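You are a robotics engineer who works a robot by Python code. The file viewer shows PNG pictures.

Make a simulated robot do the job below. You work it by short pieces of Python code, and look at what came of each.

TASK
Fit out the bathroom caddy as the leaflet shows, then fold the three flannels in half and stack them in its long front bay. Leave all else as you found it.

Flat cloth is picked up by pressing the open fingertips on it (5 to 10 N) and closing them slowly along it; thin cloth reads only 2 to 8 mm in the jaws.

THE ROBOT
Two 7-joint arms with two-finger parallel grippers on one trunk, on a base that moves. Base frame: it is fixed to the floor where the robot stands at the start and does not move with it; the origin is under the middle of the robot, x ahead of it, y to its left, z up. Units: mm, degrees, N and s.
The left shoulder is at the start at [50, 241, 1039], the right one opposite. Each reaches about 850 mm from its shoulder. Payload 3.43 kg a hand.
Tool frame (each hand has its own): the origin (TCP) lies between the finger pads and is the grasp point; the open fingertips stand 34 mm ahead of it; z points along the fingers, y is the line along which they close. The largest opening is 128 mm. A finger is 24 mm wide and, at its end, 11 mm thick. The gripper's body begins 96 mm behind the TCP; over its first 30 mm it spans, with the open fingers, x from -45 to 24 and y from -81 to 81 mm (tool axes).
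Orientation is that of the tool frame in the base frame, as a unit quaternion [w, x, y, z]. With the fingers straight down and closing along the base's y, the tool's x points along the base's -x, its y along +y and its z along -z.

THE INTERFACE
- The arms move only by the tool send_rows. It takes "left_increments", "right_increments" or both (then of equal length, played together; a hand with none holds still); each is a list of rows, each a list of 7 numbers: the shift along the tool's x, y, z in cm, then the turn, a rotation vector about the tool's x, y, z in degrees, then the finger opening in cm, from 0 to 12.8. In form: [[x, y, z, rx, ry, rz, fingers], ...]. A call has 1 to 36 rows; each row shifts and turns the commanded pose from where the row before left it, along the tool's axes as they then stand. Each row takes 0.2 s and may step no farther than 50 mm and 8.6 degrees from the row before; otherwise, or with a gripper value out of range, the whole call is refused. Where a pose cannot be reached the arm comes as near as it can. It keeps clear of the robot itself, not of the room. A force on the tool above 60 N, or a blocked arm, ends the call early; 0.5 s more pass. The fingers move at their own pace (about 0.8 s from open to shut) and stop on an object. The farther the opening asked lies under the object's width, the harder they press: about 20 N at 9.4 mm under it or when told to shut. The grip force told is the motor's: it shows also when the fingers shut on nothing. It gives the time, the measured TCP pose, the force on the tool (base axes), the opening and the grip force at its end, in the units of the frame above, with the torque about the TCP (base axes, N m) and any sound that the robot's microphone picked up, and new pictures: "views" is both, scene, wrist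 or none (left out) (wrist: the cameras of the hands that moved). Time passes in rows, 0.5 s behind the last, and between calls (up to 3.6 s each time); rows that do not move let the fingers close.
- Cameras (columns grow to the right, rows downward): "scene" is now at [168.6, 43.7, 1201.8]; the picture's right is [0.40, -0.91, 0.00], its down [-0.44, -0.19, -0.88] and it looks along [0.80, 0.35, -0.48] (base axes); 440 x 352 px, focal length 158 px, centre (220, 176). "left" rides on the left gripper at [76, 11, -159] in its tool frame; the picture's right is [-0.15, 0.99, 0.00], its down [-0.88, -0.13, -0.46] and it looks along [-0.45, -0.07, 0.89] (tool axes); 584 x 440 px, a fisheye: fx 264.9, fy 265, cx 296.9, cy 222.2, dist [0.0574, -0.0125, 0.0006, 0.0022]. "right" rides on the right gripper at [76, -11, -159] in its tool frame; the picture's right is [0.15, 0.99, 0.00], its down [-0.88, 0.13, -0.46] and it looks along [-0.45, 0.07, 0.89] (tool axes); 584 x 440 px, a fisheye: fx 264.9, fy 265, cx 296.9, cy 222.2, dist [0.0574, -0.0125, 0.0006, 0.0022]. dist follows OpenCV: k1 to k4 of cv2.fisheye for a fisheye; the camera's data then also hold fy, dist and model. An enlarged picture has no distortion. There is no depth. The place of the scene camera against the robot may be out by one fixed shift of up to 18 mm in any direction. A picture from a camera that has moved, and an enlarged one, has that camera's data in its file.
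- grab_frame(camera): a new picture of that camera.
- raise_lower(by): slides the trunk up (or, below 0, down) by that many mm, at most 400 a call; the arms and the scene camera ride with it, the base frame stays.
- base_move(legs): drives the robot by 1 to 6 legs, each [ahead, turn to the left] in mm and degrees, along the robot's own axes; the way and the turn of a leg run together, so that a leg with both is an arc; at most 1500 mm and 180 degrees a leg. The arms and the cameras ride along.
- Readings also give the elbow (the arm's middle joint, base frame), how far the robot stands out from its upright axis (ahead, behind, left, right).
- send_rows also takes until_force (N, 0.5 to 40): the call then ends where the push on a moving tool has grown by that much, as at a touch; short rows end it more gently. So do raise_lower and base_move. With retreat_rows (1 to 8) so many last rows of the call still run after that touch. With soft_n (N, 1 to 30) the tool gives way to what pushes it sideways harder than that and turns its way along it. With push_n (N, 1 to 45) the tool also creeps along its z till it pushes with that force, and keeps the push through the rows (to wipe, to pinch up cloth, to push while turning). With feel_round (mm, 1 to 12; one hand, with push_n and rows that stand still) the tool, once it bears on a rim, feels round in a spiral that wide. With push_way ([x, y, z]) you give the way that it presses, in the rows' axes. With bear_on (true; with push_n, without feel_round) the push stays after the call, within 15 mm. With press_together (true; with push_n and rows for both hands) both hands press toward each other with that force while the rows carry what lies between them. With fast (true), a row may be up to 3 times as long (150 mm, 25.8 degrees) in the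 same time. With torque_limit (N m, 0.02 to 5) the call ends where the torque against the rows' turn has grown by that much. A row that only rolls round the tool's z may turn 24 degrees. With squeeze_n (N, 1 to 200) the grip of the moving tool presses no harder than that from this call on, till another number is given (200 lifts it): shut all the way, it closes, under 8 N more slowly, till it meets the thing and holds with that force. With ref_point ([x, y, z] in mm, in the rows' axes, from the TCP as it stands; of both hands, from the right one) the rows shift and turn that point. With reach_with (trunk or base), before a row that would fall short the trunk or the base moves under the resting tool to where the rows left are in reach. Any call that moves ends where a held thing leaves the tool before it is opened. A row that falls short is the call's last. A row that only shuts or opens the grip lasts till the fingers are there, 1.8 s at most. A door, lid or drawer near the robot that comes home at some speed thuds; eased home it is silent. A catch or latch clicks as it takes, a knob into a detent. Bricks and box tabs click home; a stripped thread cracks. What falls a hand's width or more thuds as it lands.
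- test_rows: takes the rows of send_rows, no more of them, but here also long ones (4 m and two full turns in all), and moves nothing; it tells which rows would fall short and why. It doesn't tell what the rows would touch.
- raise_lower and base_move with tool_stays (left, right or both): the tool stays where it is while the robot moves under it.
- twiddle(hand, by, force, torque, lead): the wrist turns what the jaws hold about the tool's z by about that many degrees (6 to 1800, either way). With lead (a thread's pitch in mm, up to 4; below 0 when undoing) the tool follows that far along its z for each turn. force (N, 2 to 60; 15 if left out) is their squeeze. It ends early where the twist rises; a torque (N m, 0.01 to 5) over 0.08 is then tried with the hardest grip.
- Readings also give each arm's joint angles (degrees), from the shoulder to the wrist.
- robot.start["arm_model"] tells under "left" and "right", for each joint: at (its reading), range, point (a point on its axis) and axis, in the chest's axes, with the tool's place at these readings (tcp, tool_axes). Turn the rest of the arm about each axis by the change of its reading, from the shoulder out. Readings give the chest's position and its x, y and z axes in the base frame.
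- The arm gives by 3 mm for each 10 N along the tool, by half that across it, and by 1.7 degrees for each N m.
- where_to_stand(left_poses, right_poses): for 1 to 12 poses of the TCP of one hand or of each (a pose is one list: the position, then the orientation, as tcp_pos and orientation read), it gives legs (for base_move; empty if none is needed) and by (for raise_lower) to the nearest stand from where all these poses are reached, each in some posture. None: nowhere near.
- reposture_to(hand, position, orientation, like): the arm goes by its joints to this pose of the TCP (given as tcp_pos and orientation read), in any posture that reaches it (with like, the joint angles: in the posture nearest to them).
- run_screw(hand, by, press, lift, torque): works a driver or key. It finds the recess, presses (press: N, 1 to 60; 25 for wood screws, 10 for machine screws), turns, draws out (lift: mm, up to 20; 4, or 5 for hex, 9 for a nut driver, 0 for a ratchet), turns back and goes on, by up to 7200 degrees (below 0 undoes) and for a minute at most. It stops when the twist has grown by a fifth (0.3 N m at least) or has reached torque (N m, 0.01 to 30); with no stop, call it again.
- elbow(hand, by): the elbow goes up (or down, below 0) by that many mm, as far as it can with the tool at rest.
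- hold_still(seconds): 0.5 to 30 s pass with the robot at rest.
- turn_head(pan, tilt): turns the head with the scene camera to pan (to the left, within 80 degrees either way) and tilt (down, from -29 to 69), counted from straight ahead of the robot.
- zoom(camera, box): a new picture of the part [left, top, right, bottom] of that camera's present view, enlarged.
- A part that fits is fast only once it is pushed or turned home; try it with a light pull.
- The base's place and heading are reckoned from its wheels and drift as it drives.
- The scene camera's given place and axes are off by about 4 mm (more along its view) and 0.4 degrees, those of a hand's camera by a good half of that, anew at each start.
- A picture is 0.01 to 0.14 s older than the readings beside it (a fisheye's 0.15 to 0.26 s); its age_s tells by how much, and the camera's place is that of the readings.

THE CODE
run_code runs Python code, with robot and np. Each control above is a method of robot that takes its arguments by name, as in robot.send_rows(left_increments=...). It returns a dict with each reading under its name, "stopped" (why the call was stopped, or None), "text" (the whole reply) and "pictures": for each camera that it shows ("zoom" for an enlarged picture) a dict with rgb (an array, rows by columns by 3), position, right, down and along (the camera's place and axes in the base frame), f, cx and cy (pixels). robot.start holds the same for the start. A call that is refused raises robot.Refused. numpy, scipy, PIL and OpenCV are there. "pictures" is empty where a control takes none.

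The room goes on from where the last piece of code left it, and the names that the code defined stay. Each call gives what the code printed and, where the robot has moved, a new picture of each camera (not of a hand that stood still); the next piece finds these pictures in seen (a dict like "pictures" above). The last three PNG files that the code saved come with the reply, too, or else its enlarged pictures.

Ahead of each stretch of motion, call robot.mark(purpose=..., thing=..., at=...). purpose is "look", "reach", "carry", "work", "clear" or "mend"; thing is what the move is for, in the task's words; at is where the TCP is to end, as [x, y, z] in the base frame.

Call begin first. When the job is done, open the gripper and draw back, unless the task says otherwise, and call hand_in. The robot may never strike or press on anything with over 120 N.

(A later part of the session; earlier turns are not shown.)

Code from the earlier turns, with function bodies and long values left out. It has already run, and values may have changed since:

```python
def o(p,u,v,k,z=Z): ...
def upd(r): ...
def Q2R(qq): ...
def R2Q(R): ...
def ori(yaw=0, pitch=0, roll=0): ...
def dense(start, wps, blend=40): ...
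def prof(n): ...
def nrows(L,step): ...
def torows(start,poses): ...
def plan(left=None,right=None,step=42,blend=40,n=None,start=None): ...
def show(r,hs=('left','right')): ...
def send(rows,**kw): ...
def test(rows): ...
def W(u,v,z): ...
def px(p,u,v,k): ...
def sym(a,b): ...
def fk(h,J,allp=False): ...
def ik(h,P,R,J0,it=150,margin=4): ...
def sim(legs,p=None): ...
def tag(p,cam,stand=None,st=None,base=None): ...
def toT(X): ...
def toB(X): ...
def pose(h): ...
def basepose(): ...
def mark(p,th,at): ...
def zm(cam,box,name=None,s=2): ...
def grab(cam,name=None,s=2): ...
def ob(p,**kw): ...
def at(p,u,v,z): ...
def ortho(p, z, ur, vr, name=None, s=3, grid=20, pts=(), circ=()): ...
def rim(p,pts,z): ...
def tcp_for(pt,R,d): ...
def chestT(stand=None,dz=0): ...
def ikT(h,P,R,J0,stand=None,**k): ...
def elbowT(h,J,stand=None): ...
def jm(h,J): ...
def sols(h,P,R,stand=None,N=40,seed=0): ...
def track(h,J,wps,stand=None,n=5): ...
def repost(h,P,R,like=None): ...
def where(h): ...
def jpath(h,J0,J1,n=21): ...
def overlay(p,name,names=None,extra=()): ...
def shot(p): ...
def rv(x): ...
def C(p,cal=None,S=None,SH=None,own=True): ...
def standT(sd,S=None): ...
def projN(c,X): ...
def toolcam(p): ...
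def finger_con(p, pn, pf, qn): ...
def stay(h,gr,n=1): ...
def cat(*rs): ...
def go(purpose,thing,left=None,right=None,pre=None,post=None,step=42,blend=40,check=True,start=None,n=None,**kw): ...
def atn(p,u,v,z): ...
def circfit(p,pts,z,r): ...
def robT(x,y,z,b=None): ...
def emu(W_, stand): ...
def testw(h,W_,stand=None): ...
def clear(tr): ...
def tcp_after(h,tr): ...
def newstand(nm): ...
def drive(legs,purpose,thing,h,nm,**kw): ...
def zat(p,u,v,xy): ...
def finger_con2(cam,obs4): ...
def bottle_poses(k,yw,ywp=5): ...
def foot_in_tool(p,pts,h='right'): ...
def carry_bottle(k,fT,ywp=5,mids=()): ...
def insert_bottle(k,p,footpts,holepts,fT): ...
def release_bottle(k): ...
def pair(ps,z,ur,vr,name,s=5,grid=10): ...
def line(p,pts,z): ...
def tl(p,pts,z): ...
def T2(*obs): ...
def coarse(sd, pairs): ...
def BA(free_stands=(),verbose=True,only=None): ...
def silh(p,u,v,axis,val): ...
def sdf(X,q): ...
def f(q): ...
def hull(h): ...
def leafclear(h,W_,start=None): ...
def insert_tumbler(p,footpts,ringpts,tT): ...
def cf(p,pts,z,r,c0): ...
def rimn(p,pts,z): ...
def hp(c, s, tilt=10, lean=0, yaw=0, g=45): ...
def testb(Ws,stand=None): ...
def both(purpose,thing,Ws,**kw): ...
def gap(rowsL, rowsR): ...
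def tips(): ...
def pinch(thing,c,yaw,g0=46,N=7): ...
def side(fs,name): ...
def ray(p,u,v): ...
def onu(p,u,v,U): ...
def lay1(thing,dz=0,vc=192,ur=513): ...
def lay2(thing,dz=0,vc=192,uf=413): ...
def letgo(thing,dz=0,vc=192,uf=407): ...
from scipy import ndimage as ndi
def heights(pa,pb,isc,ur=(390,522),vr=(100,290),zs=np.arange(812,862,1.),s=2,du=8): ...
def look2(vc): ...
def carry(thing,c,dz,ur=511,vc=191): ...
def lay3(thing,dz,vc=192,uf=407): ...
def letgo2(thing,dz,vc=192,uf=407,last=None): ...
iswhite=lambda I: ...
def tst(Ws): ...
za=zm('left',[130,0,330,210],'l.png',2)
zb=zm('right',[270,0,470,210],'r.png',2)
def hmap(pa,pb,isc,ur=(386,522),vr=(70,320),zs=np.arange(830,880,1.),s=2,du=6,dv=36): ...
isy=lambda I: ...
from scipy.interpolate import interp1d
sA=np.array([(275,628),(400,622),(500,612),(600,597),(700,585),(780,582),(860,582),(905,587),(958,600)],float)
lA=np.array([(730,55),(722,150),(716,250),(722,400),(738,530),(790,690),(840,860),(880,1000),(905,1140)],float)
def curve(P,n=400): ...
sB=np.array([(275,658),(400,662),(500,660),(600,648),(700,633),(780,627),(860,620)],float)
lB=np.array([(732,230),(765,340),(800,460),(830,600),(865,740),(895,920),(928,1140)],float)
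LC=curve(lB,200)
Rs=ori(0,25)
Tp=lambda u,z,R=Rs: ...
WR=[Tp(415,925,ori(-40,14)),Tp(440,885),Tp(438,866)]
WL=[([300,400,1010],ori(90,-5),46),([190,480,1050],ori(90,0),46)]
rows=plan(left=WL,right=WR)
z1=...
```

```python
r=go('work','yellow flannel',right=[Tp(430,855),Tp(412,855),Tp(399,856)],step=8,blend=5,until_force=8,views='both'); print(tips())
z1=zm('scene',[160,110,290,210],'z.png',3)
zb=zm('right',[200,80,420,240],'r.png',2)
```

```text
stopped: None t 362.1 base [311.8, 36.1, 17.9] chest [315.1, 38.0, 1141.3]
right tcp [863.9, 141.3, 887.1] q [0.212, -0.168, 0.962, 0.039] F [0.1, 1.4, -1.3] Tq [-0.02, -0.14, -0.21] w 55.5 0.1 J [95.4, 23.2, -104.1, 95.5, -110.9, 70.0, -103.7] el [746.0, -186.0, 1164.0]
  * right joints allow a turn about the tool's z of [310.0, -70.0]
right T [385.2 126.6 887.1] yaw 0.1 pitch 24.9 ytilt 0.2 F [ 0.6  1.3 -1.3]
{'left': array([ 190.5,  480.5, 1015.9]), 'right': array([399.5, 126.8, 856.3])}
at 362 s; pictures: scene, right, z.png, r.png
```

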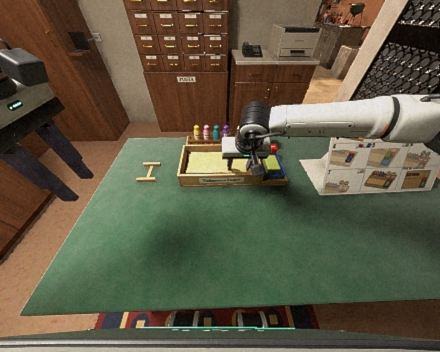

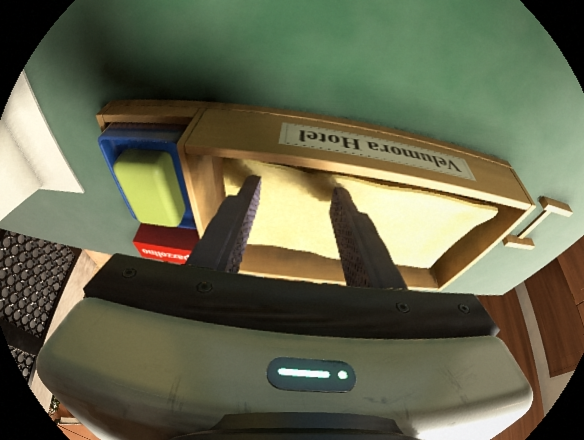

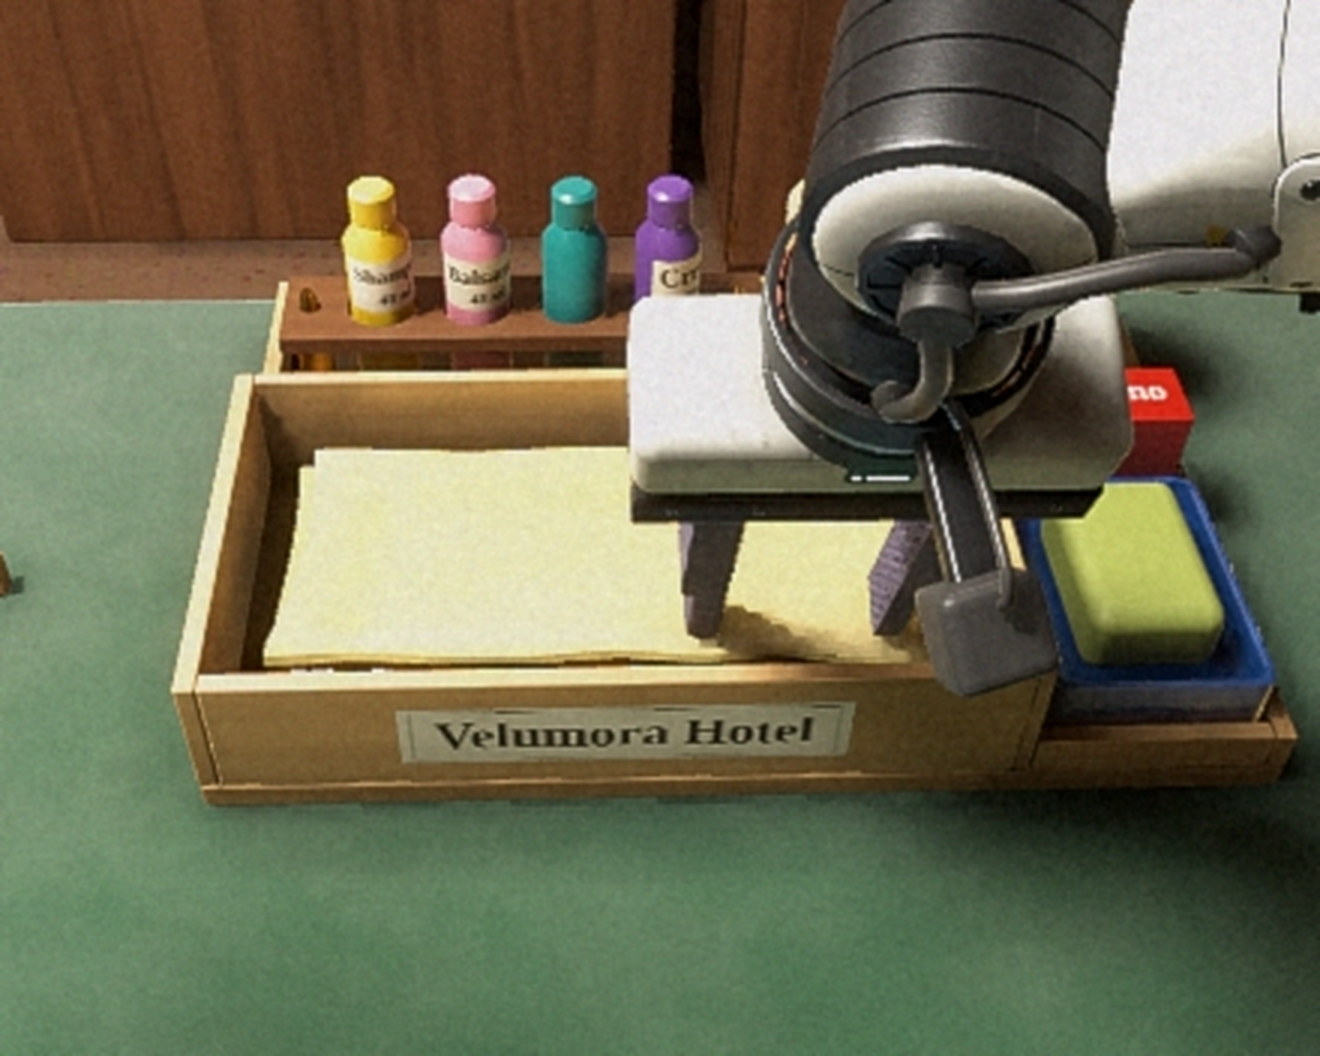

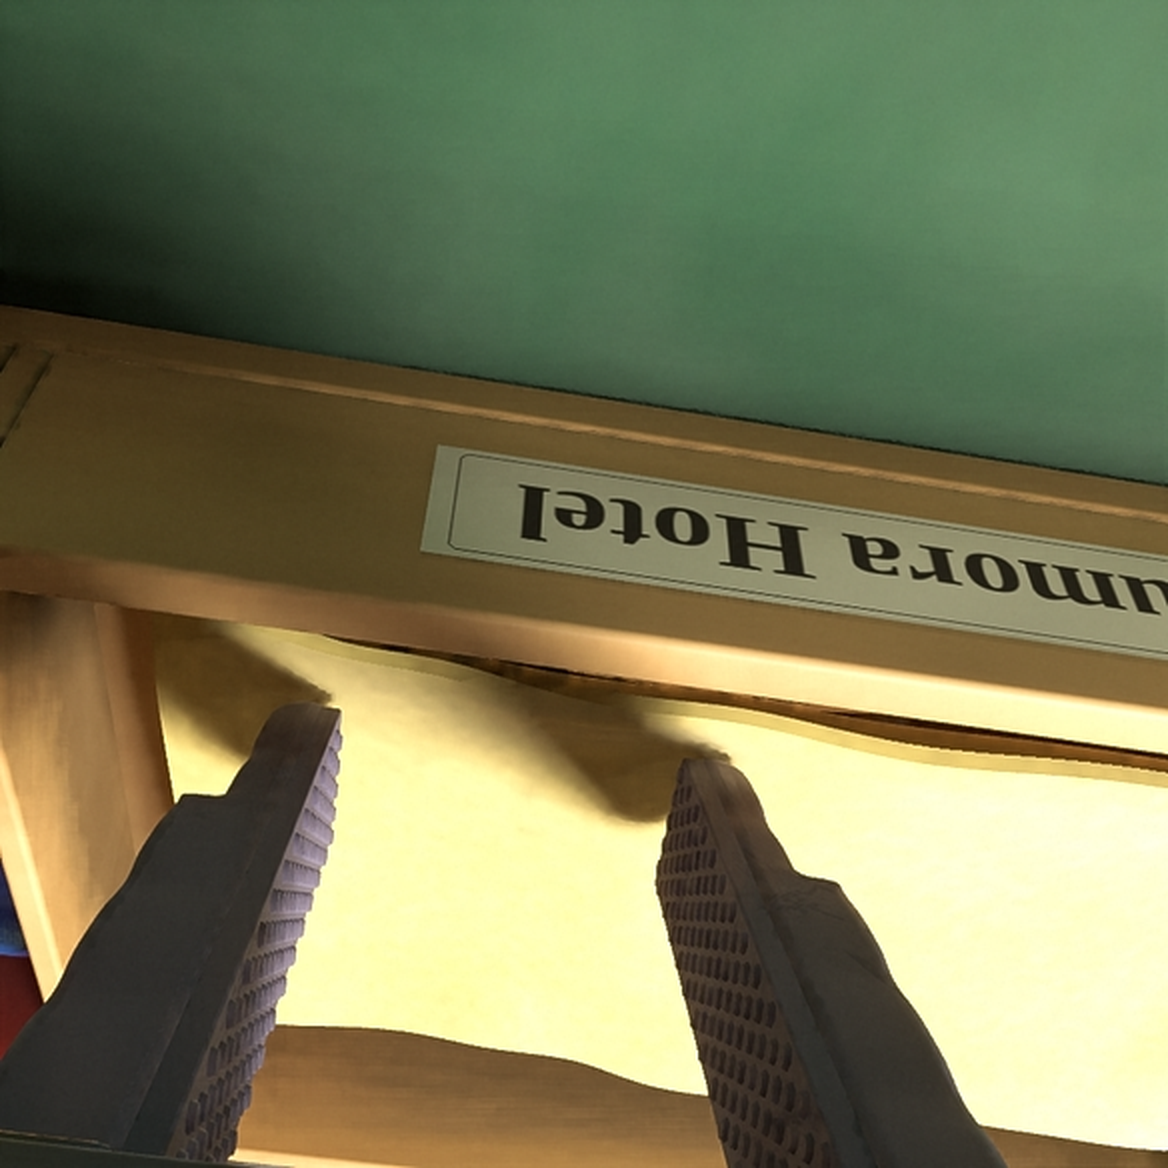

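```python
p,R=pose('right')
W=[(p+[0,0,45],R,57),([215,-20,1040],ori(0,22),57)]
print(leafclear('right',W))
r=go('clear','yellow flannel',right=W,step=36,blend=25,views='both')
z1=zm('scene',[165,112,300,205],'z.png',3)
zl=zm('left',[20,0,200,150],'l.png',2)
pr=grab('right','r.png',2)
```

```text
(167, array([ 268.4,   26. , 1006.1]), array([-12., -55.,  34.]))
stopped: None t 364.4 base [311.8, 36.1, 17.9] chest [315.1, 37.9, 1140.8]
right tcp [751.9, -55.4, 1039.5] q [0.192, -0.169, 0.966, 0.034] F [-0.8, 1.2, -0.6] Tq [-0.12, -0.06, -0.08] w 55.5 0.2 J [117.2, 62.0, -92.1, 134.4, -86.7, 89.2, -109.6] el [656.0, -384.0, 1215.0]
  * right joints allow a turn about the tool's z of [280.0, -60.0]
right T [ 213.2  -20.5 1039.5] yaw 0.0 pitch 22.5 ytilt 0.0 F [-0.3  1.4 -0.6]
at 364 s; pictures: scene, right, z.png, l.png, r.png
```

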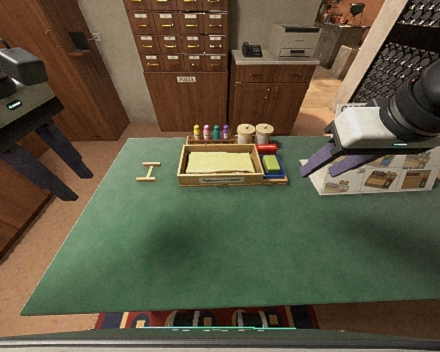

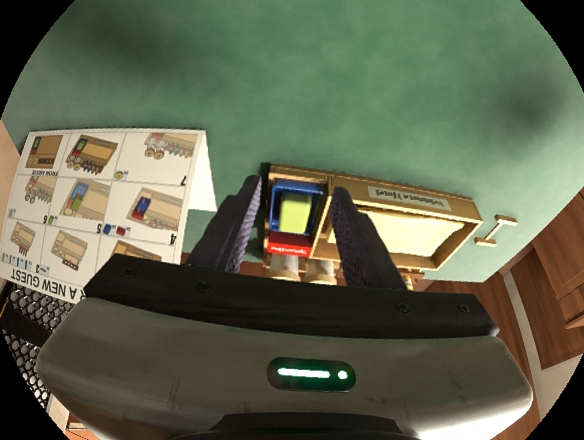

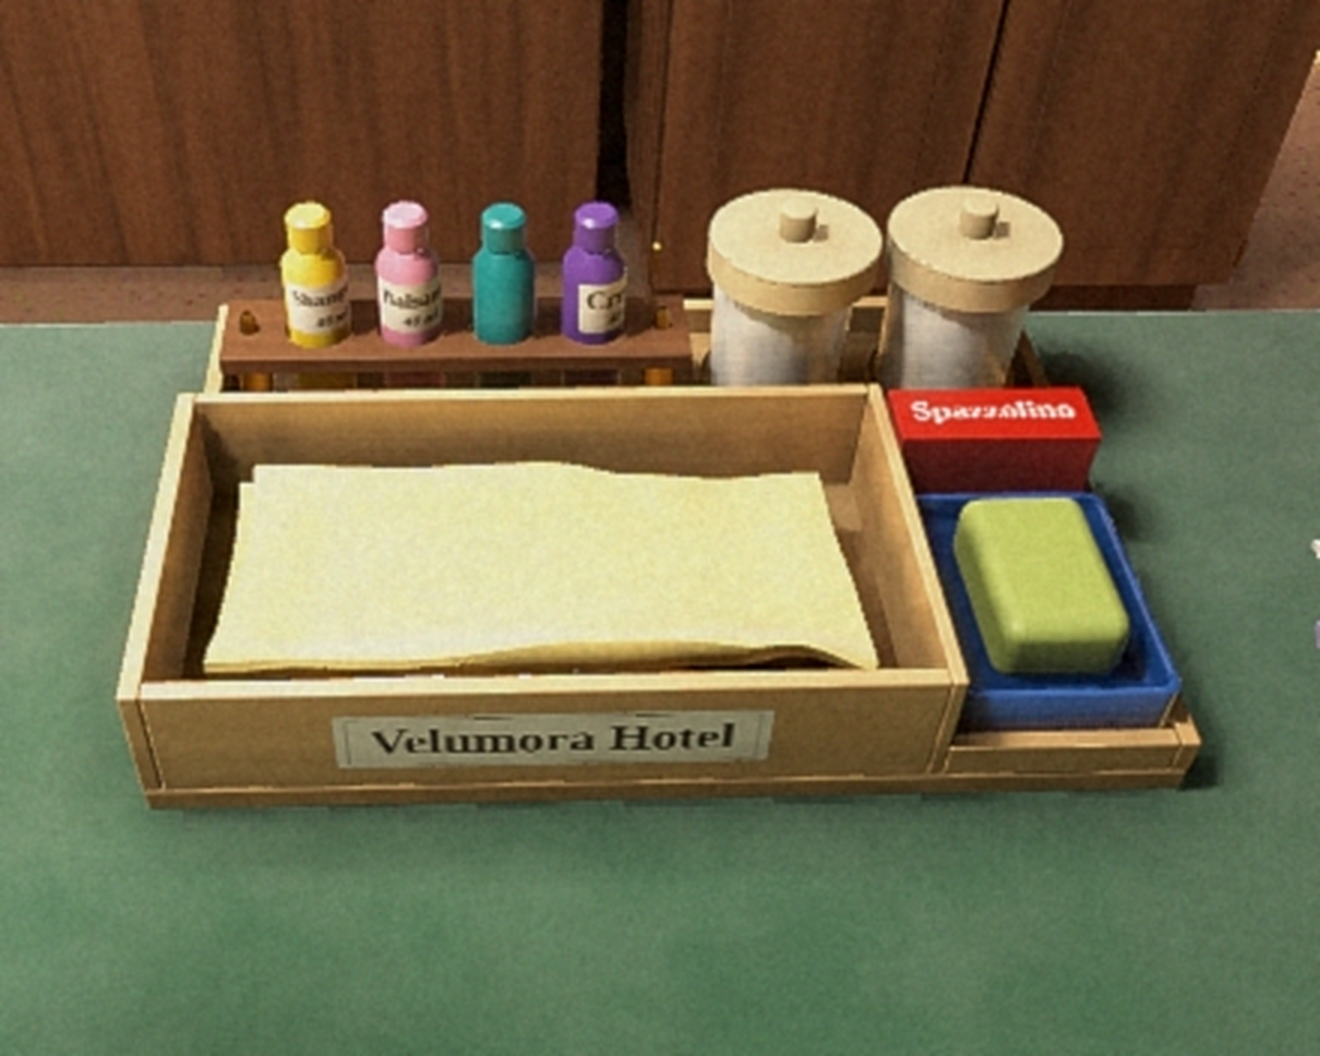

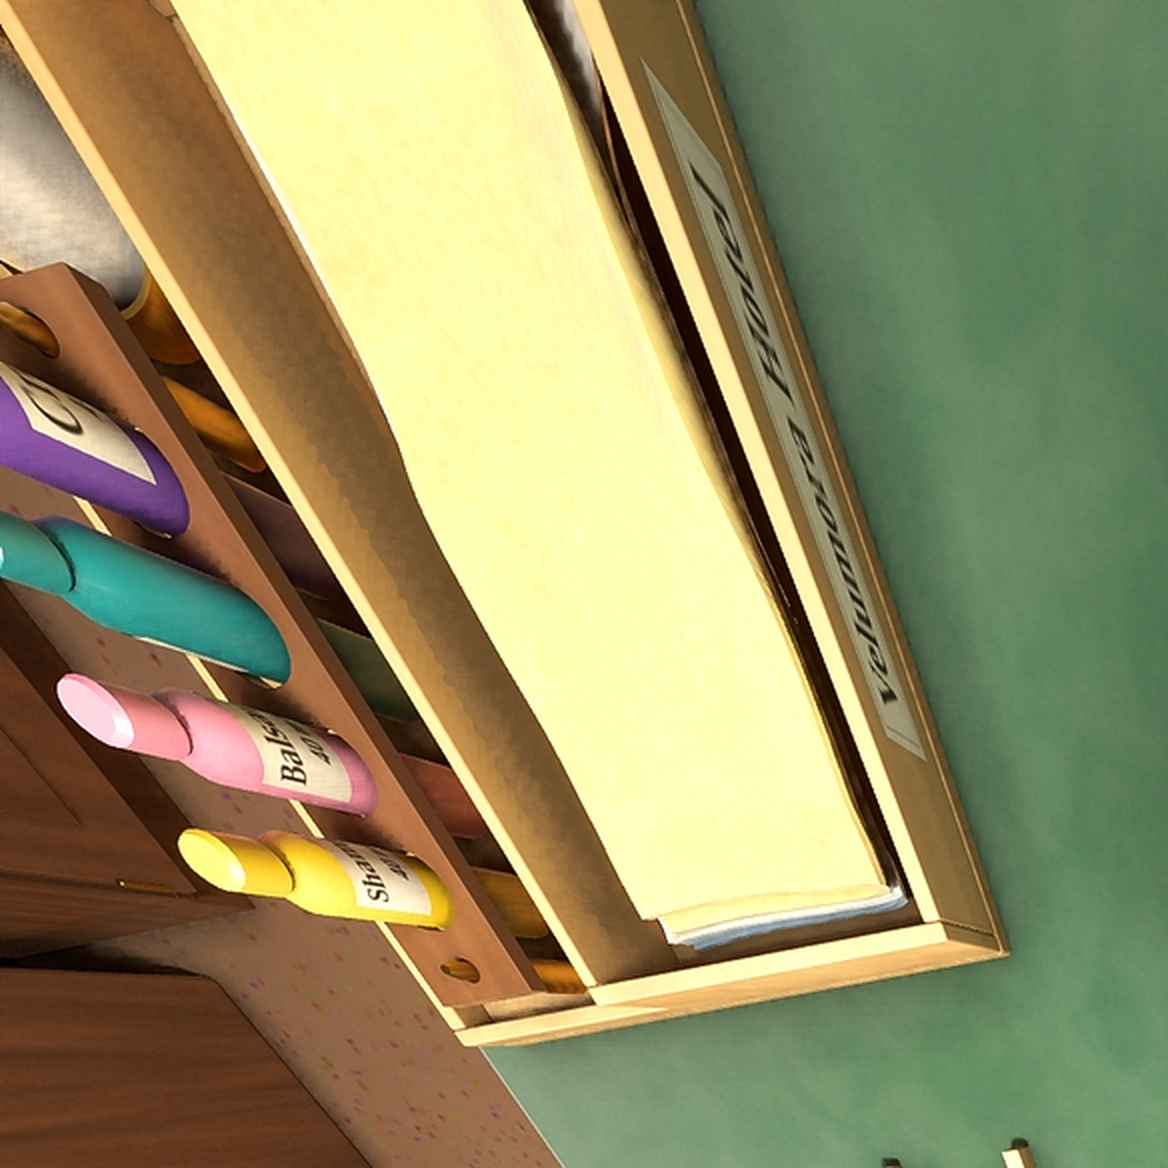

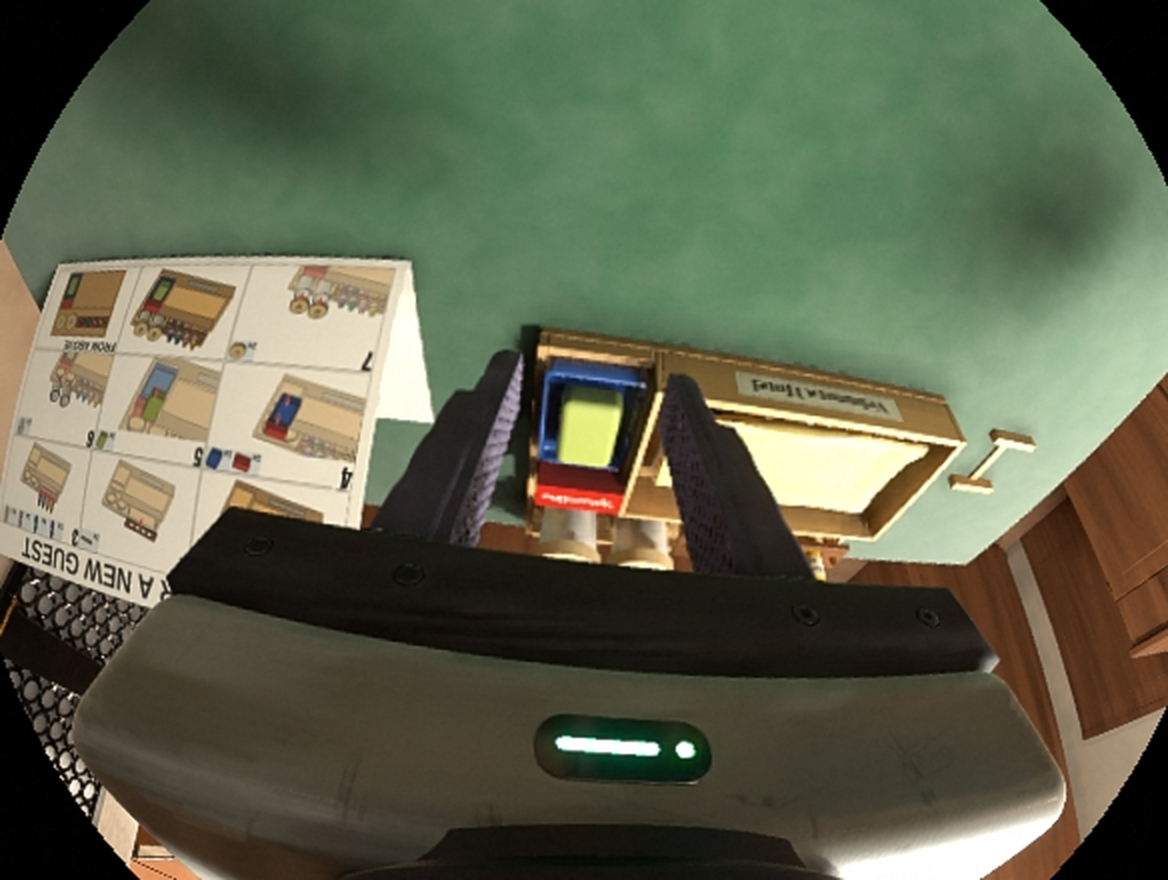

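```python
ze=zm('left',[105,78,165,122],'l.png',2)
print('upper corner',T2((z1,255,465),(zl,641,918)),'lower corner',T2((z1,240,484),(zl,664,930)))
print('fold left end',T2((z1,204,665),(zl,886,884)))
print('rear right',at(z1,818,473,846),'fold right end',at(z1,876,666,852))
print('caddy',at(z1,116,699,862),at(z1,968,683,862))
pF=grab('scene','s.png',3)
```

```text
upper corner (array([507.2, 310.2, 845.4]), array([0.1, 0.1])) lower corner (array([501.1, 316. , 841.6]), array([1.2, 1.2]))
fold left end (array([381. , 316.6, 854.2]), array([1., 1.]))
rear right [496.1  71.9 846. ] fold right end [377.9  69.4 852. ]
caddy [358.9 343.1 862. ] [359.4  41.4 862. ]
at 364 s; pictures: l.png, s.png
```

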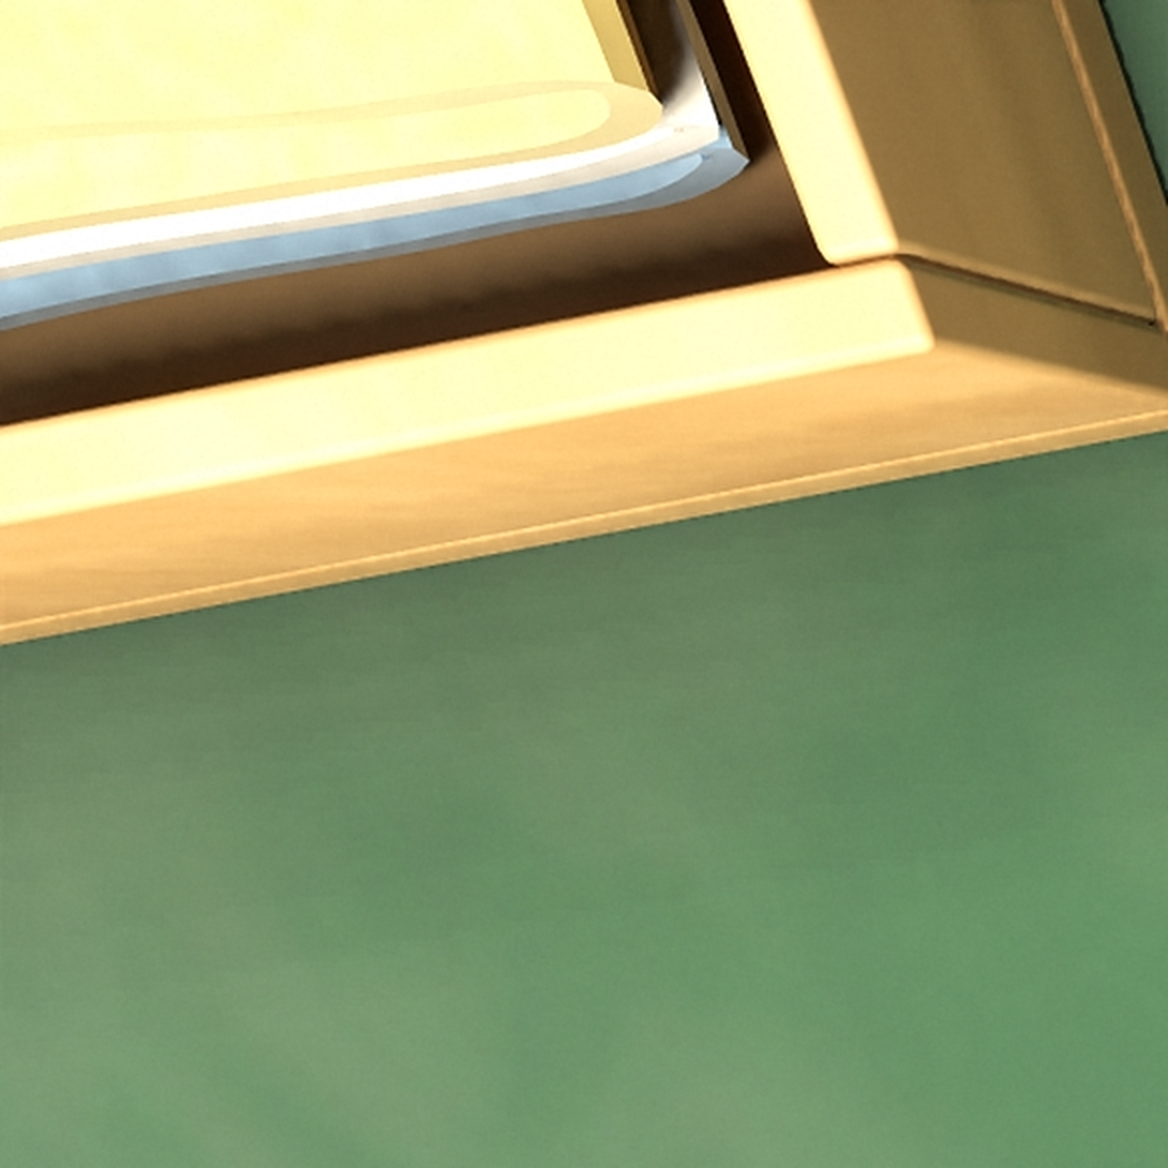

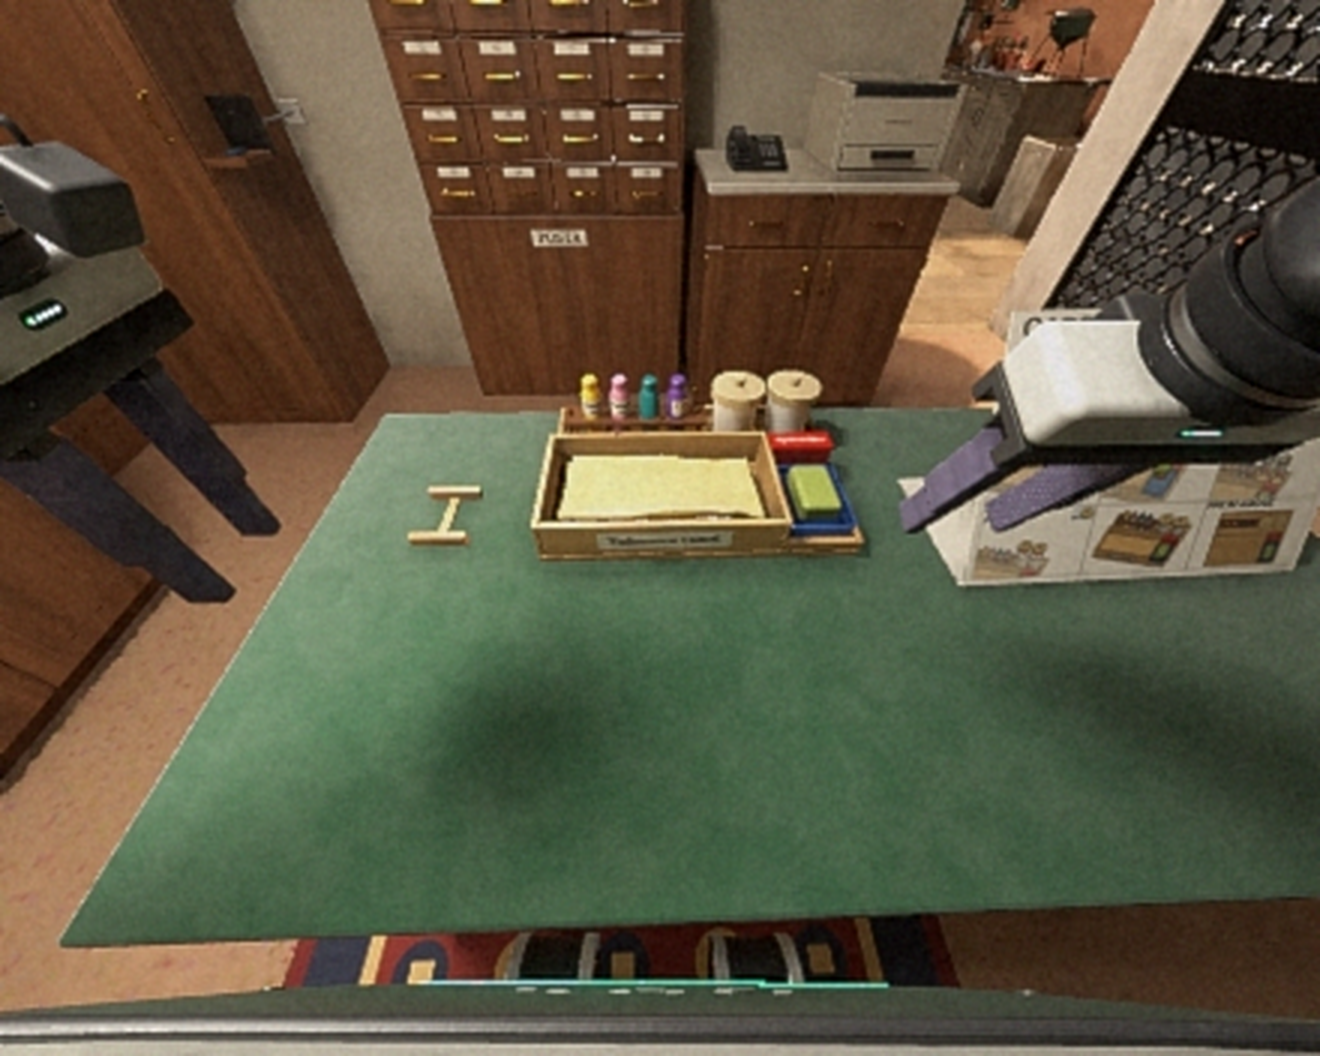

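Request:
hand_in()

```text
Handed in.
```

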